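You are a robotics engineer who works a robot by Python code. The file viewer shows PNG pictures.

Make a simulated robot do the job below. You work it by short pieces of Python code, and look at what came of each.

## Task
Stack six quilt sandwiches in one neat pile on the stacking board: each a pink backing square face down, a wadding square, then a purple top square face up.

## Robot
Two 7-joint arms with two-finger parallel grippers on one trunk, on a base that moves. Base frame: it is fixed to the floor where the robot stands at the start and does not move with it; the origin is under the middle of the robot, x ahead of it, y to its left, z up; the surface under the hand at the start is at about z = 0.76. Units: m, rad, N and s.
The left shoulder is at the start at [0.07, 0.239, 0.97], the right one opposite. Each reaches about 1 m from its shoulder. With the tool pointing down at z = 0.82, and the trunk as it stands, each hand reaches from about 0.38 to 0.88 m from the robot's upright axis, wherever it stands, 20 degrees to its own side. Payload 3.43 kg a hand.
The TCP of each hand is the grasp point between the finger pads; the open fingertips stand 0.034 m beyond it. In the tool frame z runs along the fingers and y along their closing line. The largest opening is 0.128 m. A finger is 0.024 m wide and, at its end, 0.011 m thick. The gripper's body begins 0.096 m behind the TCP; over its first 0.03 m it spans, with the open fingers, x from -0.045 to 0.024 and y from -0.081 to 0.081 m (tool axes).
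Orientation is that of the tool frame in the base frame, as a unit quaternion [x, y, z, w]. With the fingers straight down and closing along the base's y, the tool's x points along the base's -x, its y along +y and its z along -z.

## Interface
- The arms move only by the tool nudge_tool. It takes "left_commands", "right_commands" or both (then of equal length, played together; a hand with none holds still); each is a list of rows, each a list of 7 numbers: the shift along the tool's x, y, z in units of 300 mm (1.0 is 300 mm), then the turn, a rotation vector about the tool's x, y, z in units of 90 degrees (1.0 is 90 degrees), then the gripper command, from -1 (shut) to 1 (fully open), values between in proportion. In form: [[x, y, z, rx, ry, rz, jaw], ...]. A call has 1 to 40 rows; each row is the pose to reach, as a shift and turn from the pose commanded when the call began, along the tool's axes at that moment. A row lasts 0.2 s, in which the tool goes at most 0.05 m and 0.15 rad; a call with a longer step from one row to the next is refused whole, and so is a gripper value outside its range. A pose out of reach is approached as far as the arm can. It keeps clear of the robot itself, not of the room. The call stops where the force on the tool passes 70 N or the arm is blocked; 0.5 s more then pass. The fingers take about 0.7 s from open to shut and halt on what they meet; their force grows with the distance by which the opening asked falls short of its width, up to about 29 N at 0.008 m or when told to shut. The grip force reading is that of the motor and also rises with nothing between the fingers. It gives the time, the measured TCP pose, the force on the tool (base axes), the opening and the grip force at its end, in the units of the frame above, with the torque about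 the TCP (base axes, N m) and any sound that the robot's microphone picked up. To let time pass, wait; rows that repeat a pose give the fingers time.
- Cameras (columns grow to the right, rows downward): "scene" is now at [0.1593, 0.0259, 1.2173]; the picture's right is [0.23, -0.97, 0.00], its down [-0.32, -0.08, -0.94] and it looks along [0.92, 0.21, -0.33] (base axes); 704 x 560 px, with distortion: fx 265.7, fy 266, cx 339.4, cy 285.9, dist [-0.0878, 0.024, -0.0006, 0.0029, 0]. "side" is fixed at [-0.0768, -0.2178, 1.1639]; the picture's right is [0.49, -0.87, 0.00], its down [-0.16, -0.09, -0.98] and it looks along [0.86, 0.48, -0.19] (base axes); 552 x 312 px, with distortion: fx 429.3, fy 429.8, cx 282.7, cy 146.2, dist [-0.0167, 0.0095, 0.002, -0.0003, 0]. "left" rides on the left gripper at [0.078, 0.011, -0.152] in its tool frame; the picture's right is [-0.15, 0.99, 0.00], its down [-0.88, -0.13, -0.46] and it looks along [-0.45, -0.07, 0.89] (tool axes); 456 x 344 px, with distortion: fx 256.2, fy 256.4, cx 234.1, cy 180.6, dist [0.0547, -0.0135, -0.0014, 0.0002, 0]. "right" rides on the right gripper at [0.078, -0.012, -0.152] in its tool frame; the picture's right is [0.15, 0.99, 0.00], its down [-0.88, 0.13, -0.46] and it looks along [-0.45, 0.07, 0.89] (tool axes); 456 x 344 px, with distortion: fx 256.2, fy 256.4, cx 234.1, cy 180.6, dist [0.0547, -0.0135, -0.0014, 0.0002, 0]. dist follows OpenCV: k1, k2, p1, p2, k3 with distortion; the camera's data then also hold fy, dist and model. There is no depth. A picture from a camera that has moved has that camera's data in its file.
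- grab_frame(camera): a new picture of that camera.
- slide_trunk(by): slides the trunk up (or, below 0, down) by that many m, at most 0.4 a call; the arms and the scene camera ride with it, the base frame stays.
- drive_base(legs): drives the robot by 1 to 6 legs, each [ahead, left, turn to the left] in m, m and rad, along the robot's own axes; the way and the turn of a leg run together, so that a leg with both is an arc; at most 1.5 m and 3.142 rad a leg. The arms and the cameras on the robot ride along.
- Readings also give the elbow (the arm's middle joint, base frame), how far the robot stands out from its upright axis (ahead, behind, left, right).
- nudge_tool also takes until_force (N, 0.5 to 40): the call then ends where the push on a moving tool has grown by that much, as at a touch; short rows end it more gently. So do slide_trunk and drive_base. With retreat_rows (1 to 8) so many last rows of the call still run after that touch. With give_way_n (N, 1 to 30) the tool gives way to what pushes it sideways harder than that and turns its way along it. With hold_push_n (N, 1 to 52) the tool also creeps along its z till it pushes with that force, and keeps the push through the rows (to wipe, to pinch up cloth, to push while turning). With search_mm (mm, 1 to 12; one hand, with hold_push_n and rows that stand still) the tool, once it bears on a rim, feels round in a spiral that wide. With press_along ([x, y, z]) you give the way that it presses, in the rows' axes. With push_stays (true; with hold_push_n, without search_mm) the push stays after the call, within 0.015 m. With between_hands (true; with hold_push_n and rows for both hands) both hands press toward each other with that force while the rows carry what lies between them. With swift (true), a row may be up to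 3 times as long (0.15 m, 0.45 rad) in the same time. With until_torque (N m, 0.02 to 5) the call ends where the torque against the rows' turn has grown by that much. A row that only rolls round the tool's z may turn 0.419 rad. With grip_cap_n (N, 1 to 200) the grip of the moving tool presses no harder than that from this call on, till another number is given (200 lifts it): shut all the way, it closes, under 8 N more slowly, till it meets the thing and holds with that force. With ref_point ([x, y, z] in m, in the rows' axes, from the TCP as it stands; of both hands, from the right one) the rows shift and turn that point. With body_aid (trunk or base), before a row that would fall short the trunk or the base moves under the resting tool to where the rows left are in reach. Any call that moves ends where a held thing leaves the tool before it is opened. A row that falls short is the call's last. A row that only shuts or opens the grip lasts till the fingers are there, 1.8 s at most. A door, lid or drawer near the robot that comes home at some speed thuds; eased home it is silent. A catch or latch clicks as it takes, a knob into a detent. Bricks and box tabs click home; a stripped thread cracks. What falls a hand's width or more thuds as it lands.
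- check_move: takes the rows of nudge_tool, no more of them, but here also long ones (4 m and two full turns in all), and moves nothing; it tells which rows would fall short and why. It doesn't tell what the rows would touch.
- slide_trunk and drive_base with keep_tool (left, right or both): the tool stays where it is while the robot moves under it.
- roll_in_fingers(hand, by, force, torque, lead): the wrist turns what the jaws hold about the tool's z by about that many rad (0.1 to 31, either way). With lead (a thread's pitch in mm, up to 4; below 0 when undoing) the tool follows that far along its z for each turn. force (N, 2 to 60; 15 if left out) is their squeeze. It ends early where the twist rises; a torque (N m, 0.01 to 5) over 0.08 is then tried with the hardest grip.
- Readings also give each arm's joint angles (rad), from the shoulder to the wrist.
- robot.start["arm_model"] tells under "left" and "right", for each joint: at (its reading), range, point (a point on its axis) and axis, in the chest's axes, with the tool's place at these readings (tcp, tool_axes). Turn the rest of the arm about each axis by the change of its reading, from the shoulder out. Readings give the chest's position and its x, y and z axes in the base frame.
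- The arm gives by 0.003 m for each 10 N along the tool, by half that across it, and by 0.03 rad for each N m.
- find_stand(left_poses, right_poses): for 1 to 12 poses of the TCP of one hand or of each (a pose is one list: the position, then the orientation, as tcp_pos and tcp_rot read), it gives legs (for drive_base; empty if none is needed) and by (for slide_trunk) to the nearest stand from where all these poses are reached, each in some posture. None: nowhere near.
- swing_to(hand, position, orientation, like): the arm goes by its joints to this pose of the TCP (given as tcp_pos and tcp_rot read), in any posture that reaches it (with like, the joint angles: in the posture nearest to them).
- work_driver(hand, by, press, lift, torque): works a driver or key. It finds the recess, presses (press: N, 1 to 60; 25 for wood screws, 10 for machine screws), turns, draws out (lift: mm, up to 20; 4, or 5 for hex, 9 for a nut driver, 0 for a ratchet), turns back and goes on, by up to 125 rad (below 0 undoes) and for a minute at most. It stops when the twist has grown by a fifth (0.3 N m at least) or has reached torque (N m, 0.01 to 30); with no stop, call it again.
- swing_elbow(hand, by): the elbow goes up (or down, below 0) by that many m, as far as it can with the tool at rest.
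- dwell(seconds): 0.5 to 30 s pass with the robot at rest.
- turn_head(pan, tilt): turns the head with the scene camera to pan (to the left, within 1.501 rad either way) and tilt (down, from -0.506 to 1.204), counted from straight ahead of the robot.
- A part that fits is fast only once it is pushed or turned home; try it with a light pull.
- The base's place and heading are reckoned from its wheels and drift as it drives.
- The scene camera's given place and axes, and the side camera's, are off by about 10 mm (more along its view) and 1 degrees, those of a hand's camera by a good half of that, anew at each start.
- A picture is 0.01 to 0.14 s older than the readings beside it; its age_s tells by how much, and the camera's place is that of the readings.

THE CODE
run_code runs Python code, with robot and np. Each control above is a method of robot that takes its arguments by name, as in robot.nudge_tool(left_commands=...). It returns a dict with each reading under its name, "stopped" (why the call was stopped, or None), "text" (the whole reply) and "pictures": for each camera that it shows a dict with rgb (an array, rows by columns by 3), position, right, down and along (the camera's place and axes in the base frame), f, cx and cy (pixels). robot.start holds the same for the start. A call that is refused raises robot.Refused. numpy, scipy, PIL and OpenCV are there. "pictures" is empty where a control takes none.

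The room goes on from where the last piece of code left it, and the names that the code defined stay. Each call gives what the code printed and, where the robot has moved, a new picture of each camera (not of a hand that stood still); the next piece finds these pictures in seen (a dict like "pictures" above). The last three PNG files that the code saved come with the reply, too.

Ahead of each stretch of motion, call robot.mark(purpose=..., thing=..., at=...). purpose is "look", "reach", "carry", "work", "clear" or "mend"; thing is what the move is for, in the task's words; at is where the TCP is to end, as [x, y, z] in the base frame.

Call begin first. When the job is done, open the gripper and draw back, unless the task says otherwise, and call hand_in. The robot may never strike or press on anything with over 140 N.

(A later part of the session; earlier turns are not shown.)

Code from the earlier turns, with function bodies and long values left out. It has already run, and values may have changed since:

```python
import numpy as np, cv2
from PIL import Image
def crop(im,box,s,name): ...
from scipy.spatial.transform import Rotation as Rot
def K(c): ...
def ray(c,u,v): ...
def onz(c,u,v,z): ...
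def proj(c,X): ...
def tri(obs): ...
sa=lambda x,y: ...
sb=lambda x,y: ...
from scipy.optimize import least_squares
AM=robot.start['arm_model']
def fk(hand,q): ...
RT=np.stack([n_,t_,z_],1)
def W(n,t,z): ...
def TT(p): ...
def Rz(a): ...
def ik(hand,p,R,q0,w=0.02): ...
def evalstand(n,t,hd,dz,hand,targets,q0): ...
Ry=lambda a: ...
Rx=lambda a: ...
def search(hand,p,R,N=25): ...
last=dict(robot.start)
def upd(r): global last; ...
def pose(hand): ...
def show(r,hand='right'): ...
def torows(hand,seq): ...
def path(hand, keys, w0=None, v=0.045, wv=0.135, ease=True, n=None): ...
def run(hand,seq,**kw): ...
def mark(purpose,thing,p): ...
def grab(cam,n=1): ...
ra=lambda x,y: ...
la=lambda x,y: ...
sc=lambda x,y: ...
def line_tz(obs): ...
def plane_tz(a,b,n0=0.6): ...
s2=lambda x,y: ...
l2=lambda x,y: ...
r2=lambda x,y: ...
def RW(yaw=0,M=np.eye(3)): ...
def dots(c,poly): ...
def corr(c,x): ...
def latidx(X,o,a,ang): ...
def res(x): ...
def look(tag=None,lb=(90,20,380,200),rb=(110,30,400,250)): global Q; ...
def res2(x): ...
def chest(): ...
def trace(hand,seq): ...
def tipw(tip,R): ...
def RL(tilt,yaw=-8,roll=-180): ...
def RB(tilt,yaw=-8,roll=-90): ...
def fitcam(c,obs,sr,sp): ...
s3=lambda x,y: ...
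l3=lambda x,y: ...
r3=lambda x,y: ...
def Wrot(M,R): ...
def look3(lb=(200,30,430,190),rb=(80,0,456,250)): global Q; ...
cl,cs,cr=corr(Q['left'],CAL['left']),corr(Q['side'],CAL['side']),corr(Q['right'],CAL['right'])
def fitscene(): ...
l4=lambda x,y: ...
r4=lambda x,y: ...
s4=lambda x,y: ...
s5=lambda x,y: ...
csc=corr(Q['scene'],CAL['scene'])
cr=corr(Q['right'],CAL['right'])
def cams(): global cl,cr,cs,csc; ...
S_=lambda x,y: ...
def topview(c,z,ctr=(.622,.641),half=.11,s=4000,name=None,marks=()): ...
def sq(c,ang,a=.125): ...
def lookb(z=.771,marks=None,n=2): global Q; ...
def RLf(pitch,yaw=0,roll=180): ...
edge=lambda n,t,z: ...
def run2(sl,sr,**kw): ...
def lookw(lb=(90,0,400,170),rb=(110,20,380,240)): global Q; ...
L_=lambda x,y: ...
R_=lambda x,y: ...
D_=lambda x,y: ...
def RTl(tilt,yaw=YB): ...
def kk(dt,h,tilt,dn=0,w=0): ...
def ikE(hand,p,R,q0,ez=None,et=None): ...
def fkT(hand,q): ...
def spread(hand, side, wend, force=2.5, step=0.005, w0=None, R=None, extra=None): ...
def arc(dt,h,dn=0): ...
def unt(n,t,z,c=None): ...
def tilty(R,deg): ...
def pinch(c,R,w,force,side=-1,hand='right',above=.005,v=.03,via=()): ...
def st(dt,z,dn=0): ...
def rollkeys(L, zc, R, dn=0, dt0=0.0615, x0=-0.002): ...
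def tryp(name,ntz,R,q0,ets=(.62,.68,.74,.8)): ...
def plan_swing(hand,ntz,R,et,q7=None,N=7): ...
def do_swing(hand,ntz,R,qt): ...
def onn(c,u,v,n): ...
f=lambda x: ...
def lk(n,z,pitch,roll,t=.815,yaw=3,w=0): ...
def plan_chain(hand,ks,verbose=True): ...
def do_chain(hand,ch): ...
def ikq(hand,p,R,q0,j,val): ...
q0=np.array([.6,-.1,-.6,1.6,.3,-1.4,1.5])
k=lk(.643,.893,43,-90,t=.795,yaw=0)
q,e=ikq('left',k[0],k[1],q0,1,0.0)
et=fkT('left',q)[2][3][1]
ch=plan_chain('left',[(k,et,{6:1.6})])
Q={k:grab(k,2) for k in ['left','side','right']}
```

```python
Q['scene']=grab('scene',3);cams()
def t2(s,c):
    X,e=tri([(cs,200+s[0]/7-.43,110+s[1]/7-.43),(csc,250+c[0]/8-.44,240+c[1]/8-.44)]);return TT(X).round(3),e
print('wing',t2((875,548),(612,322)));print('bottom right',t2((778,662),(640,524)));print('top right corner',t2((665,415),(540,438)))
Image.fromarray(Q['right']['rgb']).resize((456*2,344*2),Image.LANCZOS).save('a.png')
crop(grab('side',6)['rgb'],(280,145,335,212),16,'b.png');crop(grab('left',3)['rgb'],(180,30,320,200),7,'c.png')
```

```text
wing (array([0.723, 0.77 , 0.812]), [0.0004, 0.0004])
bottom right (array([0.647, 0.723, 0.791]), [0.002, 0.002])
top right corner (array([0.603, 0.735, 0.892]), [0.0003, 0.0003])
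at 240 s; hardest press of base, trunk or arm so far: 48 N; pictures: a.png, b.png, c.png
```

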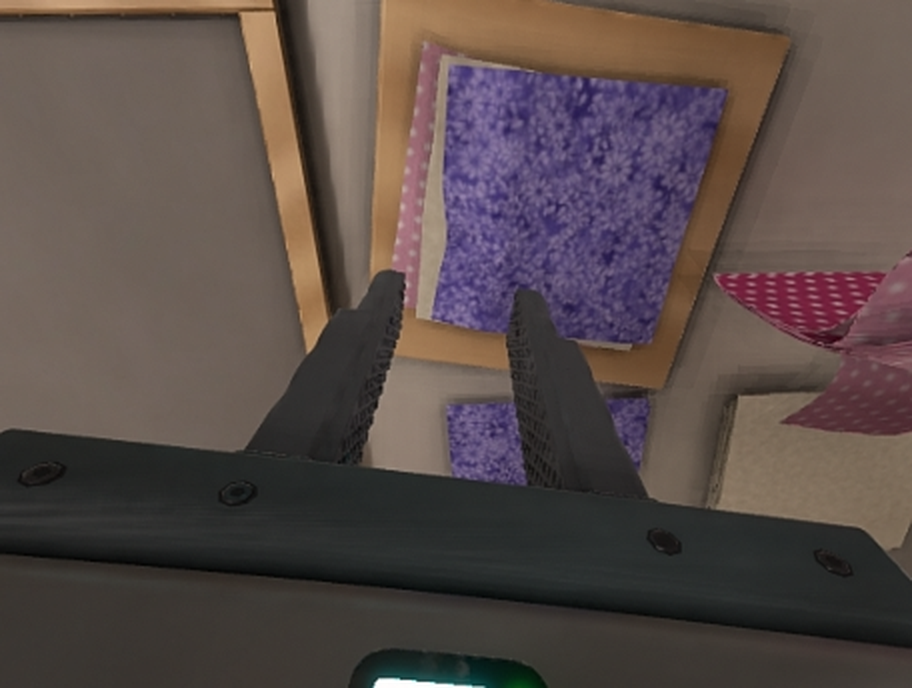

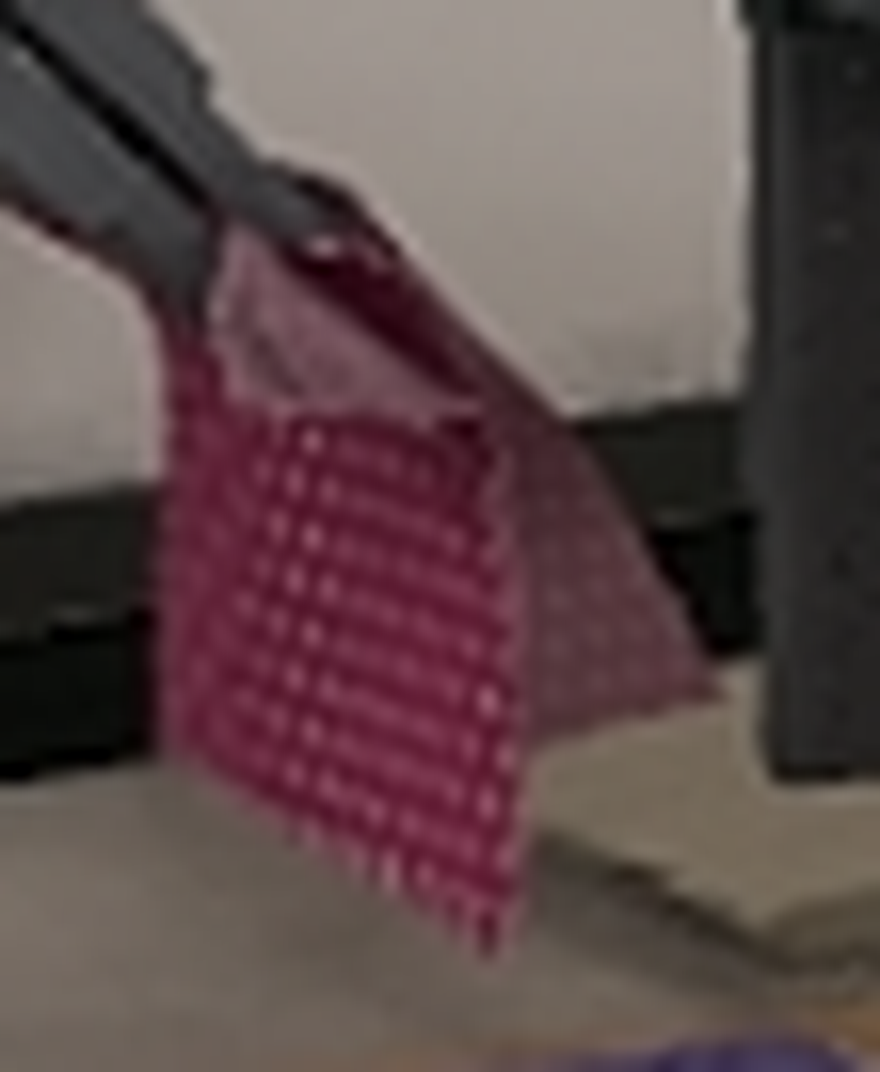

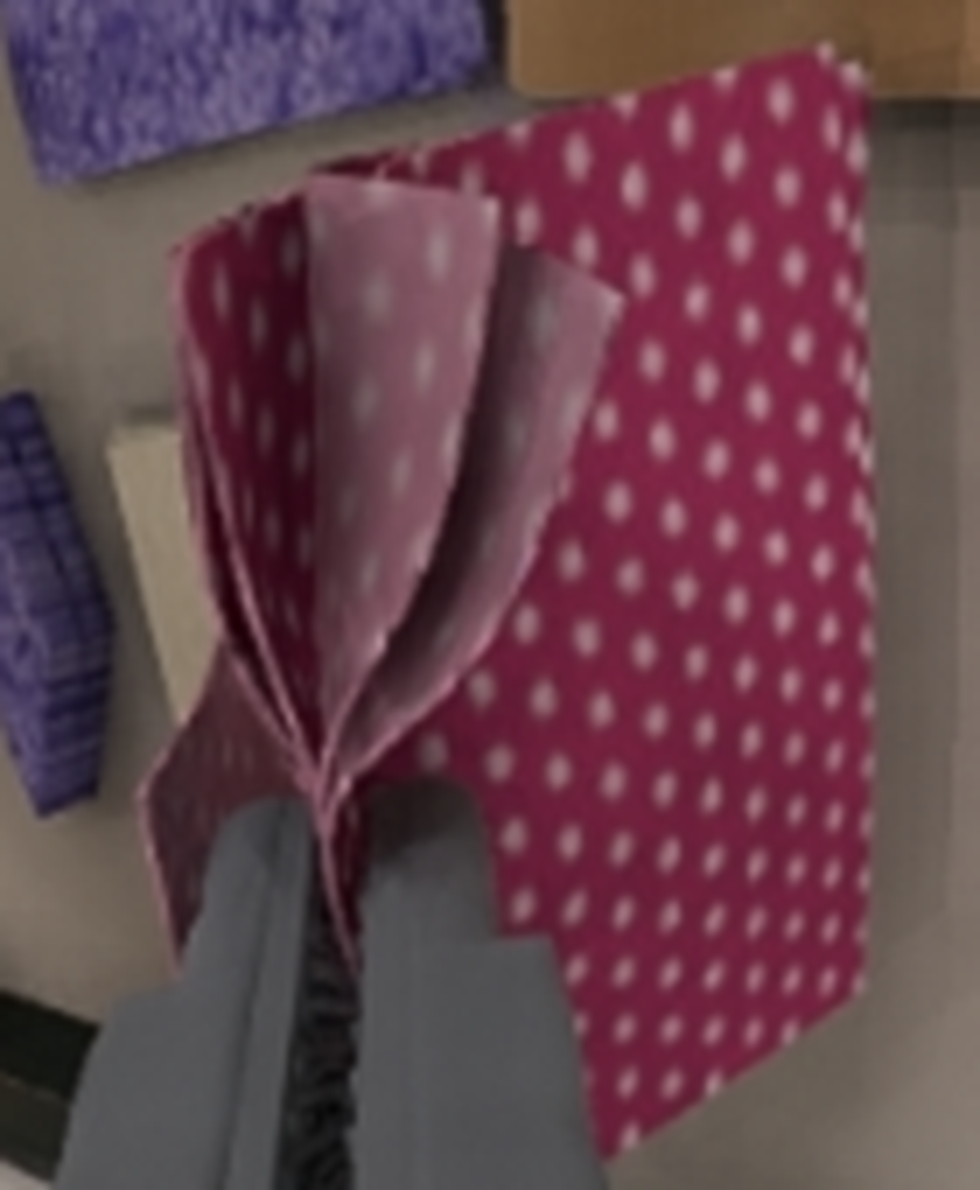

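```python
q0=np.array(last['left_joint angles'])
ks=[lk(.642,.861,35,-90,t=.828,yaw=0),lk(.578,.832,30,-90,t=.826,yaw=0),lk(.528,.7785,21,-90,t=.824,yaw=0)]
for k in ks:
    q,e=ikq('left',k[0],k[1],q0,1,0.07);print(q.round(2),fkT('left',q)[2][3].round(3))
ch=plan_chain('left',[(ks[0],.77,None),(ks[1],.75,None),(ks[2],.74,None)])
```

```text
[ 0.51  0.07 -0.75  1.65  0.47 -1.01  1.52] [0.1   0.799 0.913]
[ 0.26  0.07 -0.55  1.78  0.51 -0.96  1.25] [0.036 0.73  0.867]
[ 0.05  0.07 -0.39  1.73  0.8  -0.72  0.81] [-0.022  0.667  0.848]
-- 0.0 [ 0.46  0.01 -0.65  1.65  0.45 -1.06  1.41]
tip [0.645 0.801 0.891] z [ 0.76 -0.01 -0.65] x [-0.01 -1.    0.  ] cam [0.497 0.725 1.004] elb [0.13 0.82 0.93]
tip [0.646 0.809 0.883] z [ 0.78 -0.01 -0.62] x [-0.01 -1.    0.01] cam [0.493 0.733 0.991] elb [0.12 0.8  0.92]
tip [0.645 0.818 0.873] z [ 0.8  -0.01 -0.6 ] x [-0.01 -1.    0.01] cam [0.489 0.742 0.976] elb [0.12 0.79 0.91]
tip [0.642 0.828 0.861] z [ 0.82  0.   -0.57] x [ 0. -1.  0.] cam [0.483 0.75  0.959] elb [0.11 0.77 0.9 ]
-- 0.0 [ 0.29  0.12 -0.61  1.78  0.51 -0.92  1.33]
tip [0.627 0.828 0.853] z [ 0.83 -0.   -0.56] x [-0. -1.  0.] cam [0.466 0.75  0.947] elb [0.09 0.77 0.89]
tip [0.611 0.828 0.845] z [ 0.84 -0.   -0.54] x [-0. -1.  0.] cam [0.448 0.75  0.936] elb [0.07 0.76 0.88]
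tip [0.595 0.827 0.838] z [ 0.86 -0.   -0.52] x [-0. -1.  0.] cam [0.43  0.749 0.925] elb [0.05 0.76 0.88]
tip [0.578 0.826 0.832] z [ 0.87  0.   -0.5 ] x [ 0. -1.  0.] cam [0.411 0.748 0.915] elb [0.03 0.75 0.87]
-- 0.0 [ 0.15  0.25 -0.63  1.73  0.71 -0.54  1.13]
tip [0.568 0.823 0.818] z [ 0.89 -0.01 -0.46] x [-0.01 -1.    0.  ] cam [0.397 0.748 0.894] elb [0.01 0.75 0.87]
tip [0.556 0.822 0.804] z [ 0.9  -0.02 -0.43] x [-0.02 -1.    0.  ] cam [0.382 0.747 0.874] elb [-0.01  0.75  0.87]
tip [0.543 0.822 0.791] z [ 0.92 -0.01 -0.39] x [-0.01 -1.    0.  ] cam [0.367 0.747 0.854] elb [-0.03  0.74  0.86]
tip [0.528 0.824 0.778] z [ 0.93  0.   -0.36] x [ 0. -1.  0.] cam [0.35  0.746 0.835] elb [-0.05  0.74  0.86]
at 240 s; hardest press of base, trunk or arm so far: 48 N; pictures: none, as the robot has not moved
```

```python
mark('carry','pink backing squares',ks[2][0])
r=do_chain('left',ch[:2])
Q={k:grab(k,3) for k in ['left','side','scene']}
crop(Q['left']['rgb'],(120,0,400,240),4,'a.png');crop(Q['side']['rgb'],(230,150,340,240),10,'c.png');crop(Q['scene']['rgb'],(240,250,360,370),8,'b.png')
```

```text
left t=241.7 ntz [0.6145 0.8284 0.881 ] rot [-42.7 -42.6  82.4] F [-0.1  1.   0.5] w 0.0037 gf 29.1 elb [0.1  0.78 0.9 ] q [ 0.48  0.02 -0.68  1.66  0.45 -1.06  1.45] stop None
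left t=243.1 ntz [0.5492 0.8253 0.8486] rot [-46.5 -46.4  80.9] F [-0.2 -0.2  0.5] w 0.0037 gf 28.9 elb [0.03 0.76 0.87] q [ 0.31  0.14 -0.64  1.79  0.5  -0.92  1.37] stop None
at 243 s; hardest press of base, trunk or arm so far: 48 N; pictures: scene, left, side, a.png, c.png, b.png
```

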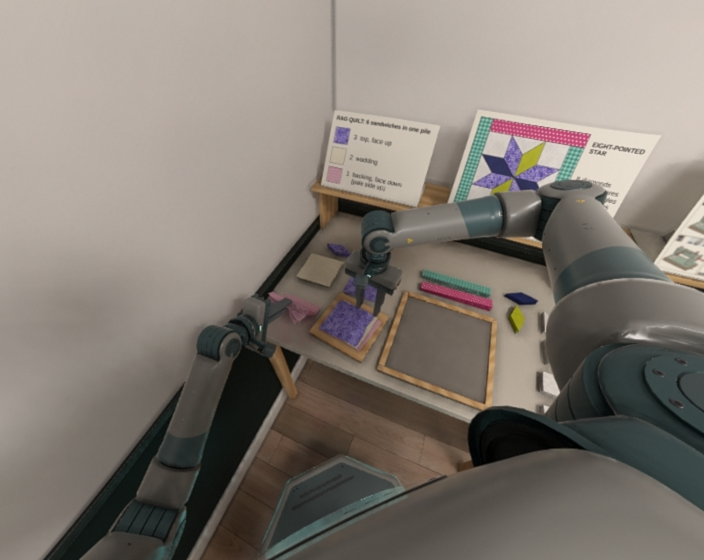

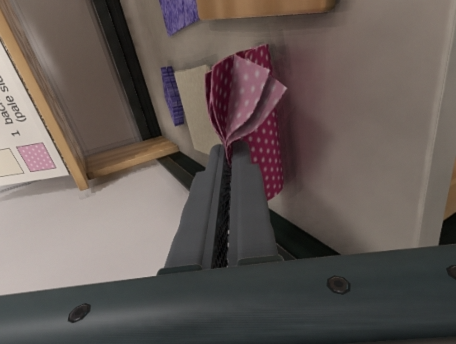

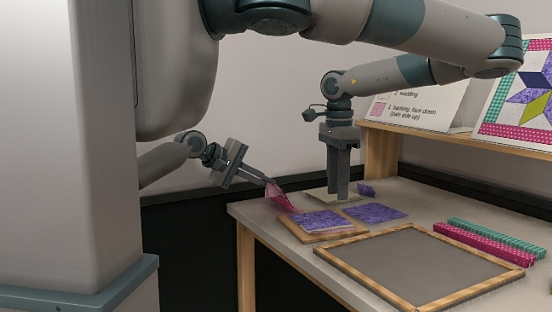

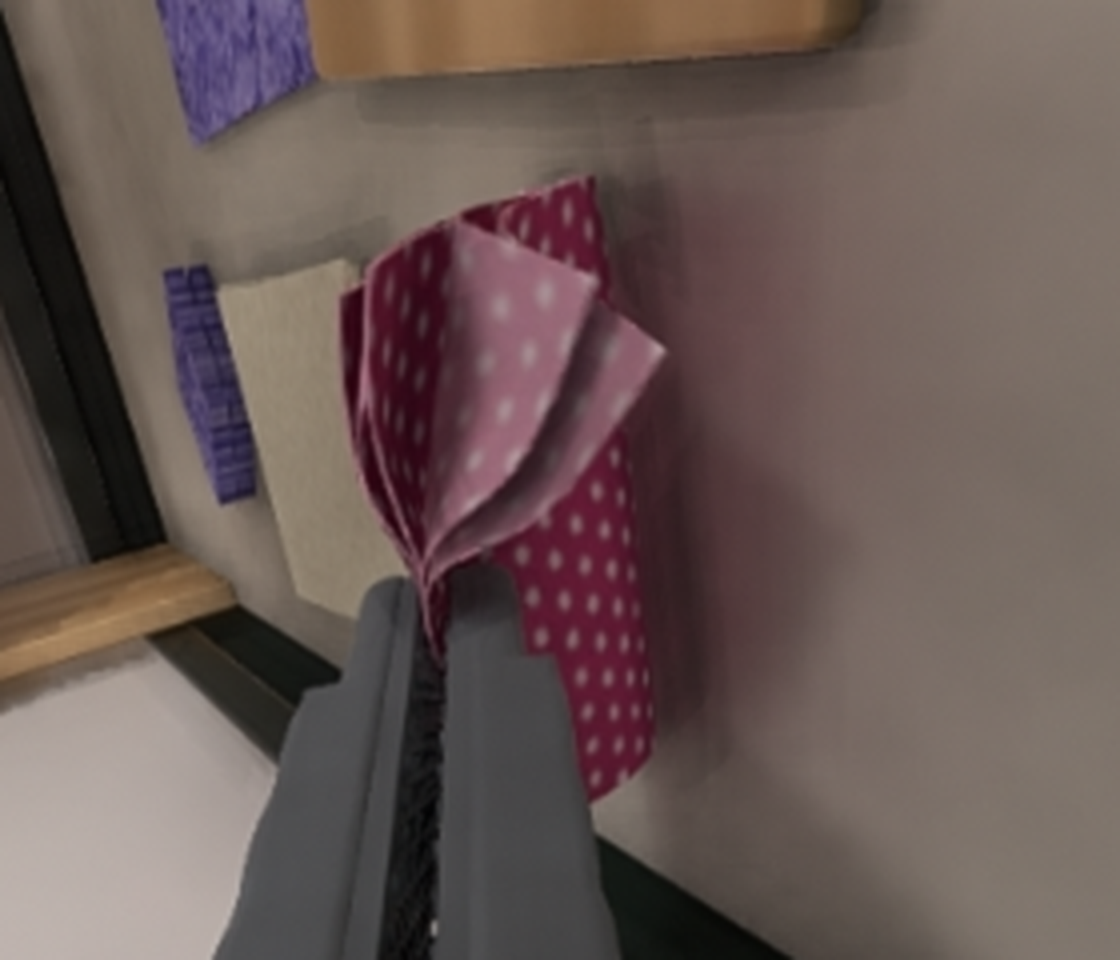

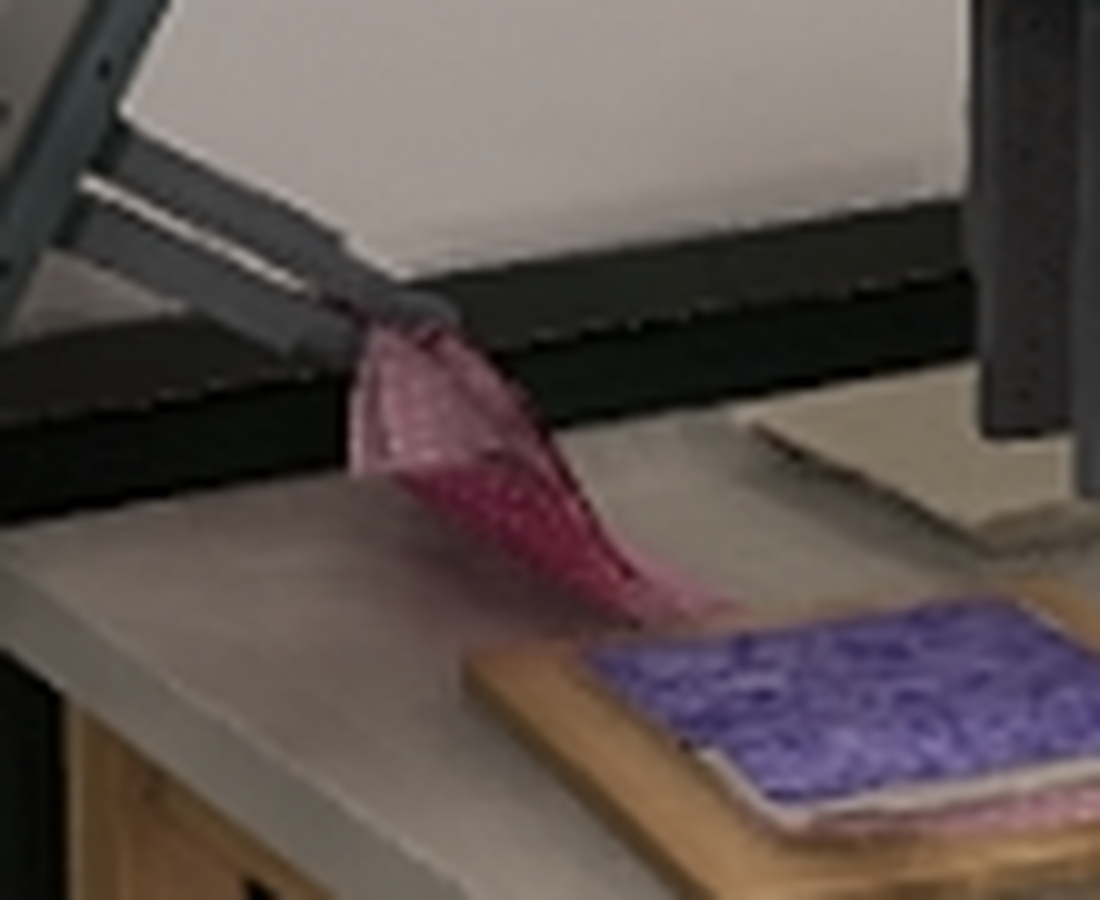

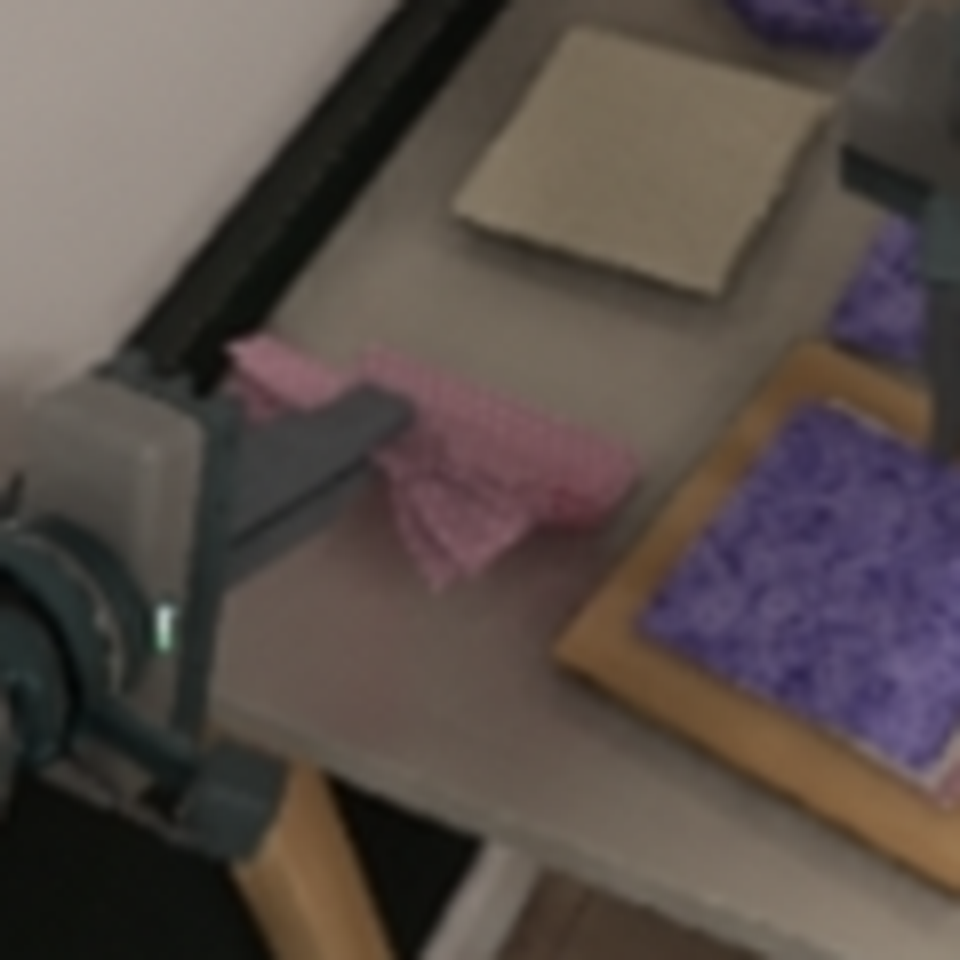

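```python
Q['right']=grab('right');cams()
X,e=tri([(cl,120+667/4-.4,350/4-.4),(cs,230+352/10-.45,150+472/10-.45),(csc,240+440/8-.44,250+588/8-.44)]);print(TT(X).round(4),e)
X,e=tri([(cl,120+598/4-.4,280/4-.4),(cs,230+388/10-.45,150+468/10-.45),(csc,240+474/8-.44,250+574/8-.44)]);print(TT(X).round(4),e)
p,R=pose('left');print(TT(p+.034*R[:,2]))
print(TT(onz(csc,240+640/8,250+460/8,.763)),TT(onz(csc,240+368/8,250+345/8,.763)),TT(onz(csc,240+226/8,250+350/8,.84)))
```

```text
[0.5332 0.7766 0.8173] [0.0019, 0.0013, 0.001]
[0.5407 0.767  0.8208] [0.0027, 0.0028, 0.0004]
[0.5785 0.8253 0.8314]
[0.6453 0.7561 0.763 ] [0.651  0.8893 0.763 ] [0.5782 0.8936 0.84  ]
at 243 s; hardest press of base, trunk or arm so far: 48 N; pictures: none, as the robot has not moved
```

```python
r=do_chain('left',ch[2:])
Q={k:grab(k,3) for k in ['left','side','scene']}
crop(Q['left']['rgb'],(120,0,400,240),4,'a.png');crop(Q['side']['rgb'],(215,170,325,245),10,'c.png');crop(Q['scene']['rgb'],(240,270,350,380),8,'b.png')
```

```text
left t=244.6 ntz [0.4965 0.8234 0.7914] rot [-53.4 -53.4  77.9] F [ 0.7 -0.3  0. ] w 0.0037 gf 29.1 elb [-0.05  0.74  0.86] q [ 0.14  0.24 -0.62  1.74  0.69 -0.56  1.13] stop None
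at 245 s; hardest press of base, trunk or arm so far: 48 N; pictures: scene, left, side, a.png, c.png, b.png
```

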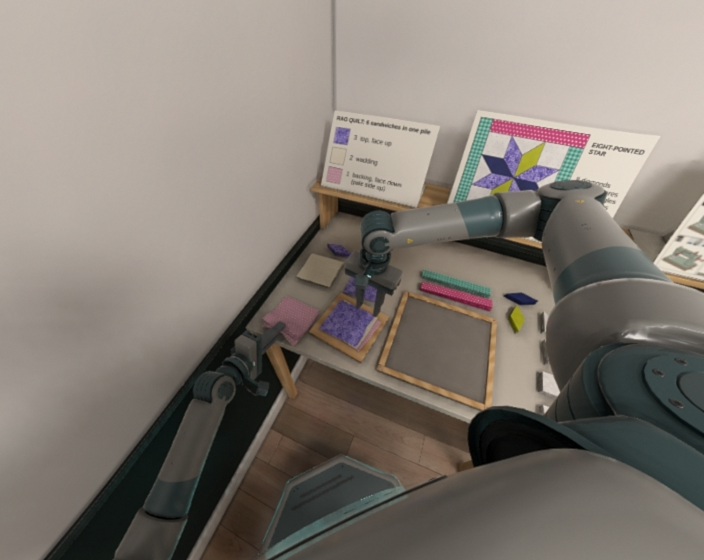

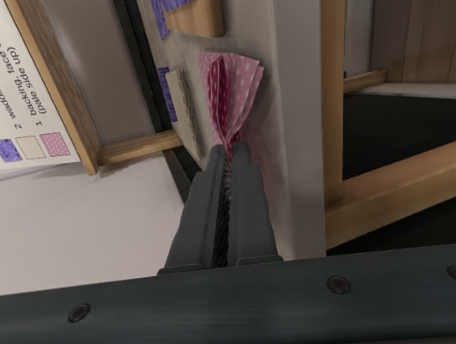

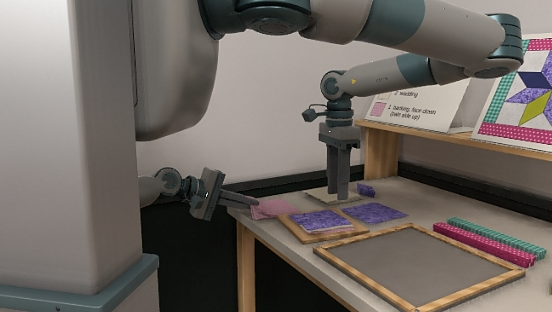

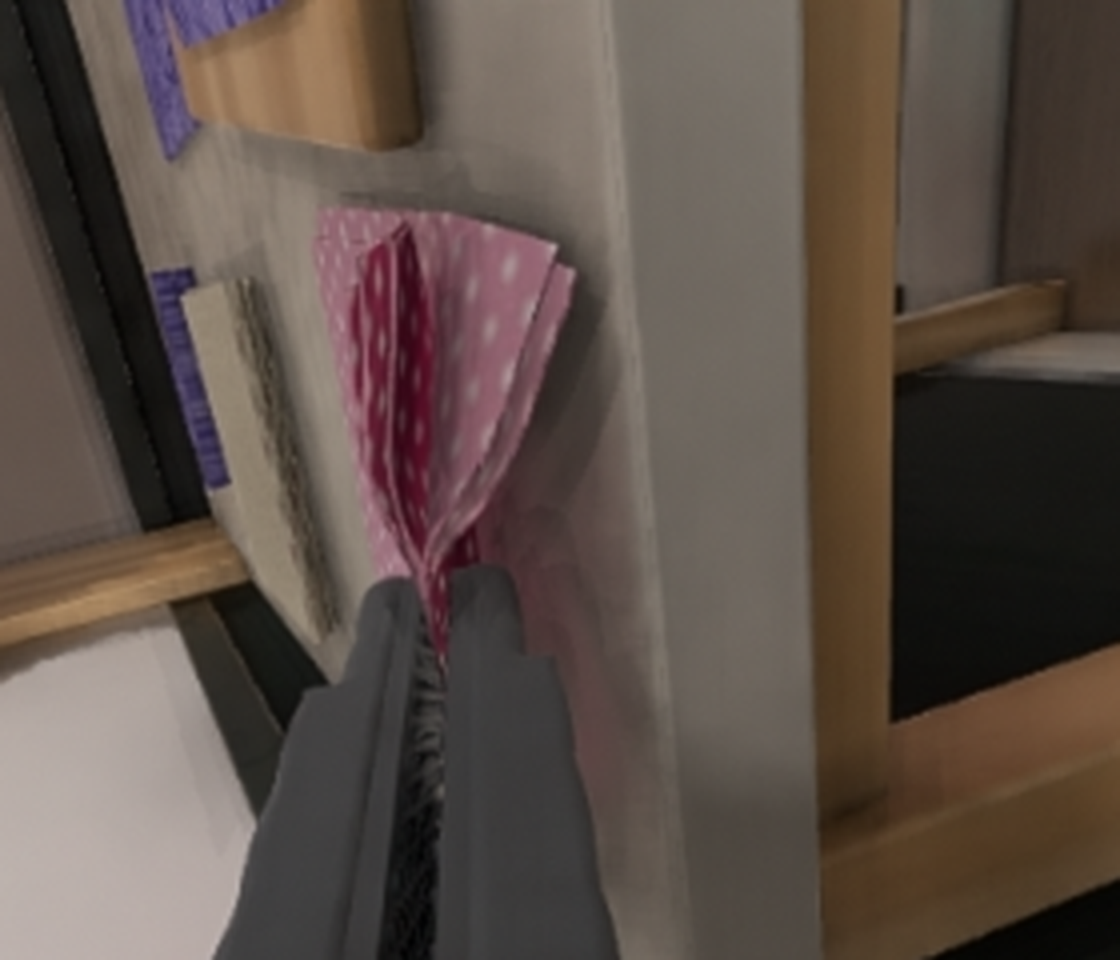

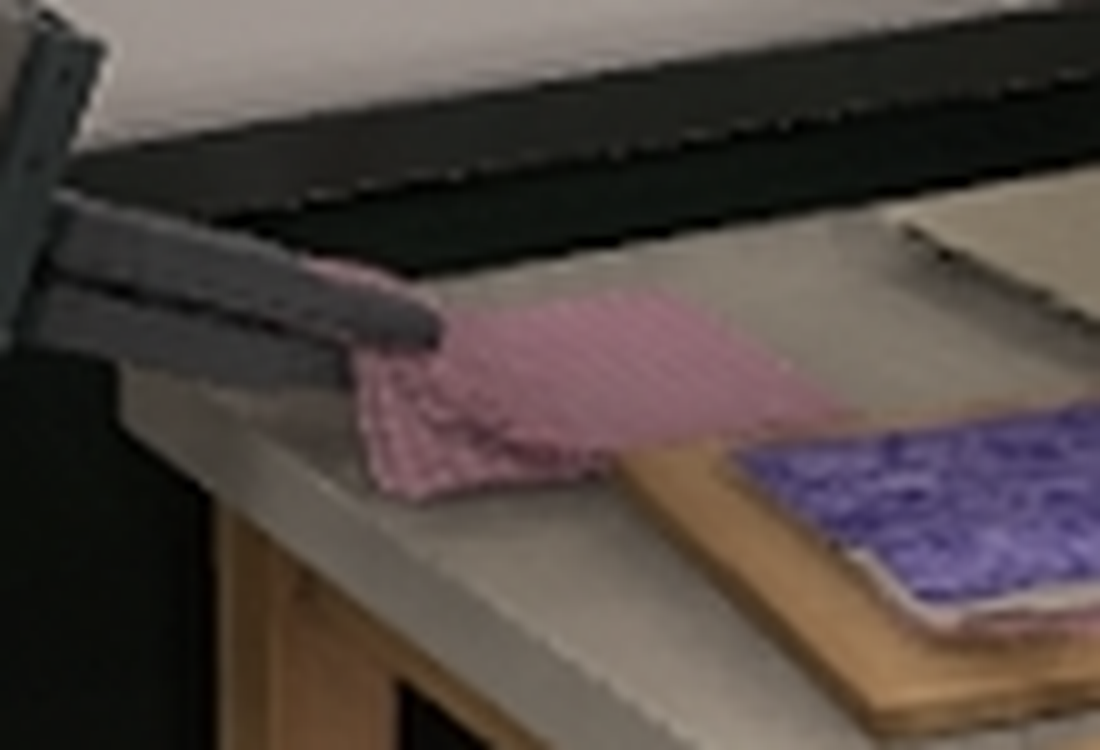

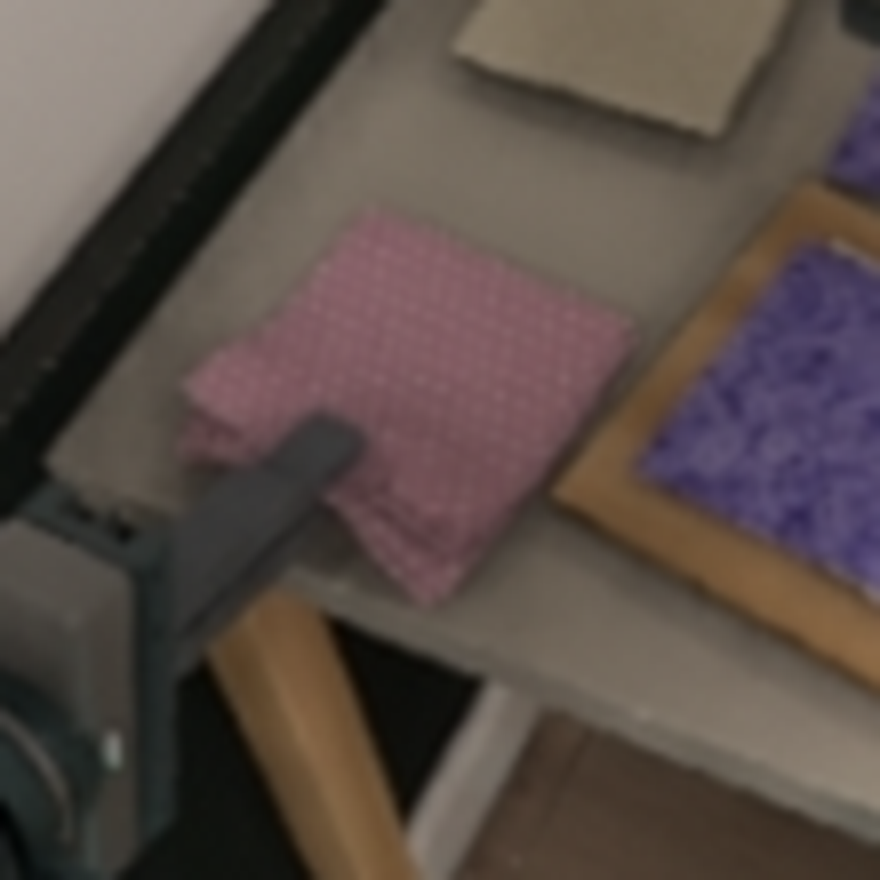

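```python
p0,Rq=pose('left');up=-Rq[:,1] if Rq[2,1]<0 else Rq[:,1]
pe=p0+up*.005-RT[:,0]*.06
mark('clear','pink backing squares',pe)
r=run('left',[(p0+up*.005,Rq,.018),(p0+up*.005-RT[:,0]*.035,Rq,.018),(pe,Rq,.018)])
Q={k:grab(k,3) for k in ['left','side','scene']}
crop(Q['left']['rgb'],(120,0,400,240),4,'a.png');crop(Q['side']['rgb'],(215,170,325,245),10,'c.png');crop(Q['scene']['rgb'],(240,270,350,380),8,'b.png')
```

```text
left t=245.8 ntz [0.4373 0.8246 0.7941] rot [-53.3 -53.6  78.2] F [ 0.   0.7 -0.3] w 0.0175 gf 0.2 elb [-0.11  0.74  0.87] q [ 0.06  0.35 -0.59  1.87  0.73 -0.55  1.13] stop None
at 246 s; hardest press of base, trunk or arm so far: 48 N; pictures: scene, left, side, a.png, c.png, b.png
```

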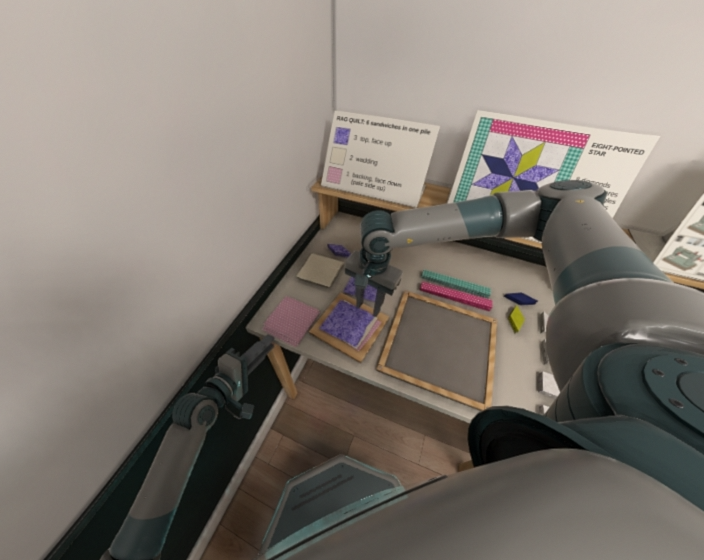

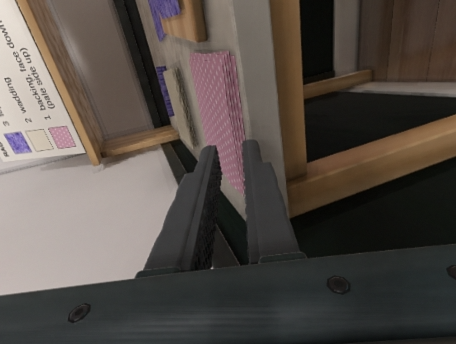

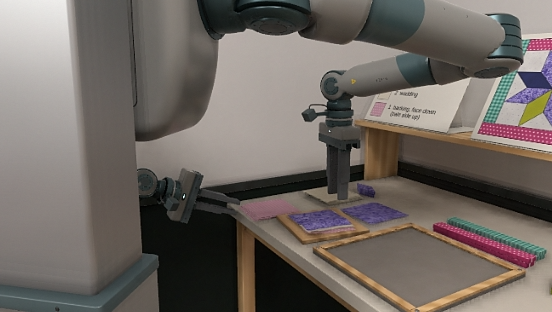

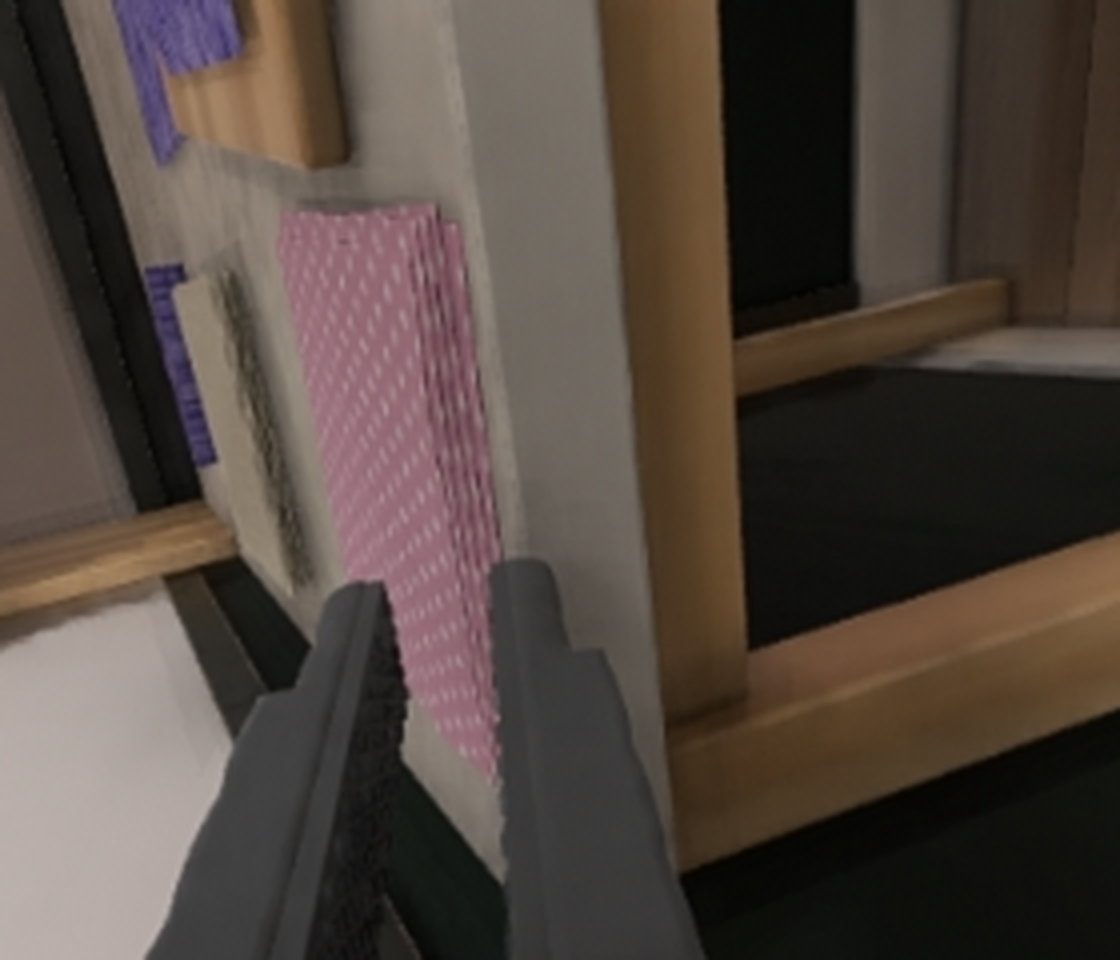

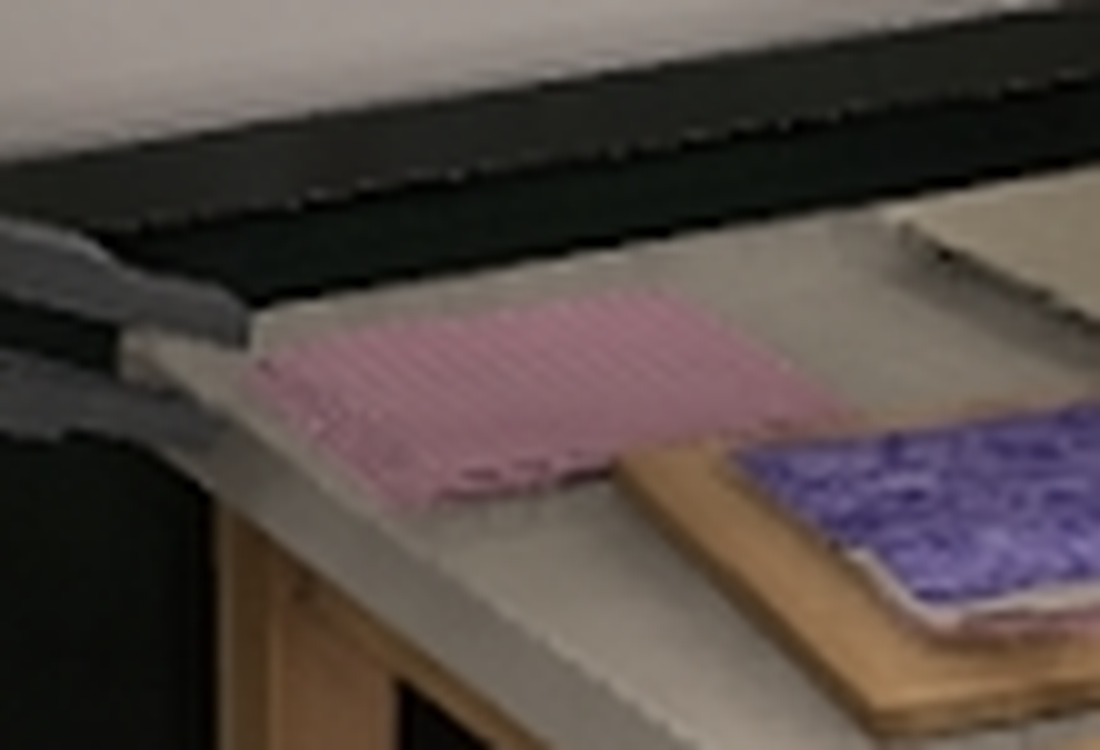

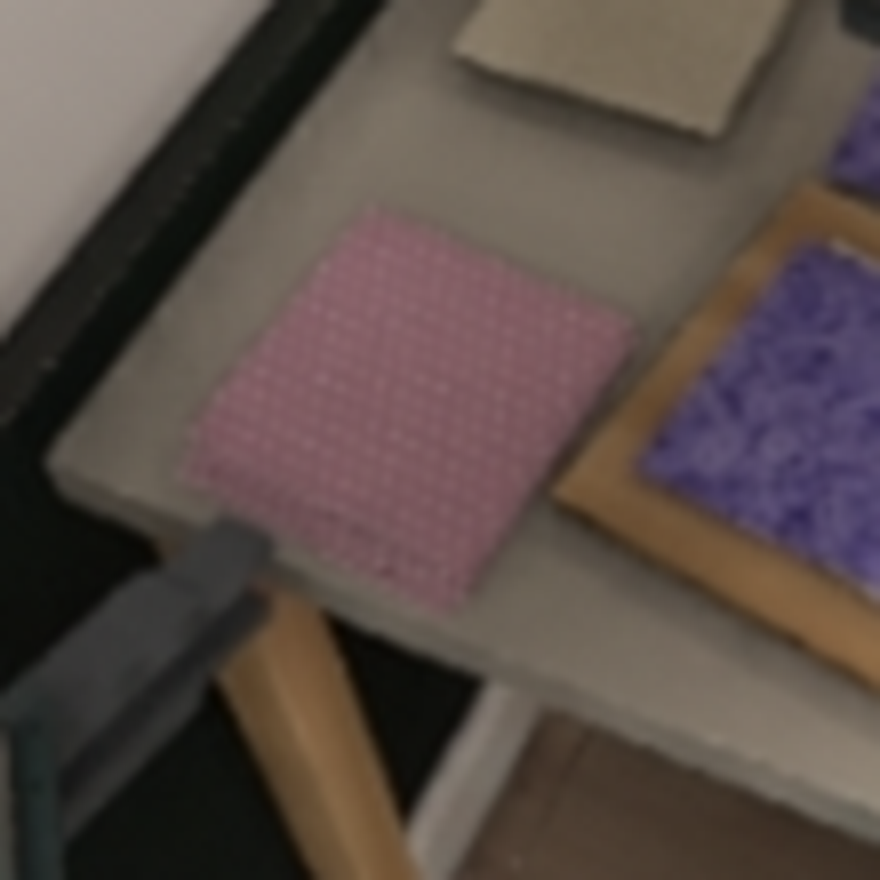

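```python
Rl=RLf(33,-8,0)
k=(edge(.612,.578,.797),Rl,0)
q0=np.array(last['left_joint angles'])
q,e=ikq('left',k[0],k[1],np.array([.3,0,-1.2,1.8,0,-.95,.5]),1,0.05);print(q.round(2),fkT('left',q)[2][3].round(3))
ch=plan_chain('left',[(k,fkT('left',q)[2][3][1],{2:-1.2,4:0,6:.5})])
for s in np.linspace(0,1,11):
    a,b,pp=fkT('left',q0+(ch[0][1]-q0)*s)
    pts=np.array([a+b@np.array([x,y,z]) for x in(-.045,.024) for y in(-.081,.081) for z in(-.096,-.15)]+[a+b@np.array([.1,.011,-.152])])
    lo=pts[np.argmin(pts[:,2])];print((a+.034*b[:,2]).round(3),'lowest body',lo.round(3))
```

```text
[ 0.54  0.05 -1.39  1.76  0.06 -0.91  0.6 ] [0.109 0.783 0.908]
-- 0.0 [ 0.54  0.05 -1.39  1.76  0.06 -0.91  0.6 ]
tip [0.525 0.745 0.786] z [ 0.9  -0.1  -0.42] x [-0.24 -0.93 -0.29] cam [0.335 0.696 0.832] elb [-0.05  0.75  0.87]
tip [0.568 0.675 0.791] z [ 0.86 -0.16 -0.48] x [-0.44 -0.71 -0.56] cam [0.37  0.657 0.829] elb [0.   0.76 0.87]
tip [0.597 0.617 0.797] z [ 0.83 -0.16 -0.53] x [-0.55 -0.35 -0.76] cam [0.398 0.63  0.832] elb [0.06 0.77 0.89]
tip [0.618 0.574 0.806] z [ 0.83 -0.12 -0.54] x [-0.54  0.08 -0.84] cam [0.423 0.613 0.842] elb [0.11 0.78 0.91]
[0.468 0.825 0.785] lowest body [0.317 0.8   0.756]
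[0.493 0.792 0.785] lowest body [0.34  0.786 0.758]
[0.515 0.761 0.786] lowest body [0.363 0.772 0.761]
[0.535 0.73  0.787] lowest body [0.384 0.759 0.767]
[0.553 0.702 0.789] lowest body [0.405 0.747 0.775]
[0.568 0.675 0.791] lowest body [0.425 0.734 0.784]
[0.581 0.65  0.793] lowest body [0.444 0.722 0.796]
[0.592 0.628 0.796] lowest body [0.462 0.71  0.809]
[0.602 0.607 0.799] lowest body [0.391 0.62  0.816]
[0.61  0.59  0.802] lowest body [0.401 0.616 0.819]
[0.618 0.574 0.806] lowest body [0.411 0.614 0.823]
at 246 s; hardest press of base, trunk or arm so far: 48 N; pictures: none, as the robot has not moved
```

```python
k=(edge(.565,.586,.838),Rl,0)
ch=plan_chain('left',[(k,.71,{2:-1.2,4:0,6:.5})])
for s in np.linspace(0,1,11):
    a,b,pp=fkT('left',q0+(ch[0][1]-q0)*s)
    pts=np.array([a+b@np.array([x,y,z]) for x in(-.045,.024) for y in(-.081,.081) for z in(-.096,-.15)]+[a+b@np.array([.1,.011,-.152])])
    tp=np.array([a+b@np.array([x,y,.034]) for x in(-.012,.012) for y in(-.02,.02)])
    print(tp[np.argmin(tp[:,2])].round(3),'lowest body',pts[np.argmin(pts[:,2])].round(3))
```

```text
-- 0.0 [ 0.28  0.04 -1.1   1.98  0.11 -1.08  0.21]
tip [0.506 0.749 0.79 ] z [ 0.9  -0.09 -0.42] x [-0.24 -0.92 -0.32] cam [0.315 0.698 0.834] elb [-0.07  0.73  0.86]
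tip [0.534 0.683 0.802] z [ 0.87 -0.14 -0.48] x [-0.43 -0.68 -0.59] cam [0.336 0.664 0.837] elb [-0.03  0.72  0.86]
tip [0.555 0.628 0.821] z [ 0.84 -0.15 -0.52] x [-0.54 -0.33 -0.78] cam [0.356 0.64  0.853] elb [0.01 0.72 0.86]
tip [0.571 0.582 0.847] z [ 0.83 -0.12 -0.54] x [-0.54  0.08 -0.84] cam [0.376 0.621 0.883] elb [0.05 0.71 0.86]
[0.46  0.813 0.767] lowest body [0.317 0.8   0.756]
[0.476 0.785 0.767] lowest body [0.332 0.788 0.759]
[0.489 0.758 0.768] lowest body [0.346 0.776 0.765]
[0.502 0.734 0.771] lowest body [0.361 0.765 0.773]
[0.514 0.711 0.776] lowest body [0.376 0.754 0.784]
[0.524 0.689 0.782] lowest body [0.392 0.743 0.797]
[0.534 0.67  0.79 ] lowest body [0.407 0.732 0.813]
[0.544 0.651 0.799] lowest body [0.422 0.721 0.831]
[0.552 0.634 0.81 ] lowest body [0.348 0.63  0.84 ]
[0.56  0.618 0.823] lowest body [0.356 0.626 0.851]
[0.561 0.563 0.837] lowest body [0.364 0.622 0.864]
at 246 s; hardest press of base, trunk or arm so far: 48 N; pictures: none, as the robot has not moved
```

```python
p0,Rq=pose('left')
mark('mend','purple top square',edge(.612,.578,.778))
r=run('left',[(p0+W(.004,-.008,.012),Rq,.008),(p0+W(.01,-.03,.025),Rq,0)])
ch=plan_chain('left',[(k,.71,{2:-1.2,4:0,6:.4})],verbose=False)
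r=do_chain('left',ch)
if TT(last['left_elbow'])[1]<.76:
    r=run('left',path('left',[(edge(.605,.579,.805),Rl,0),(edge(.612,.578,.785),Rl,0)],w0=0,v=.025))
Q={k:grab(k,2) for k in ['right','left','side']};cams()
topview(cr,.776,ctr=(.622,.625),name='a.png',half=.1)
Image.fromarray(Q['left']['rgb']).resize((456*3,344*3),Image.LANCZOS).save('b.png')
```

```text
left t=246.9 ntz [0.4482 0.7952 0.8189] rot [-53.2 -53.4  78.2] F [ 0.5 -0.4  0.4] w 0.0 gf 22.9 elb [-0.1   0.71  0.86] q [ 0.02  0.28 -0.57  1.95  0.61 -0.65  1.19] stop None
-- 0.0 [ 0.28  0.04 -1.1   1.98  0.11 -1.08  0.21]
left t=248.9 ntz [0.5419 0.5858 0.8658] rot [ -3.8 -57.   -7.1] F [ 0.3  0.4 -1.6] w 0.0 gf 22.3 elb [0.05 0.71 0.86] q [ 0.28  0.04 -1.1   1.99  0.09 -1.08  0.22] stop None
left t=250.3 ntz [0.5885 0.5769 0.8123] rot [ -4.1 -56.8  -7.5] F [ 0.5 -0.8 -0.9] w 0.0 gf 22.5 elb [0.07 0.7  0.87] q [ 0.3  -0.02 -1.12  1.75  0.09 -0.91  0.2 ] stop None
at 250 s; hardest press of base, trunk or arm so far: 48 N; pictures: scene, left, side, a.png, b.png
```

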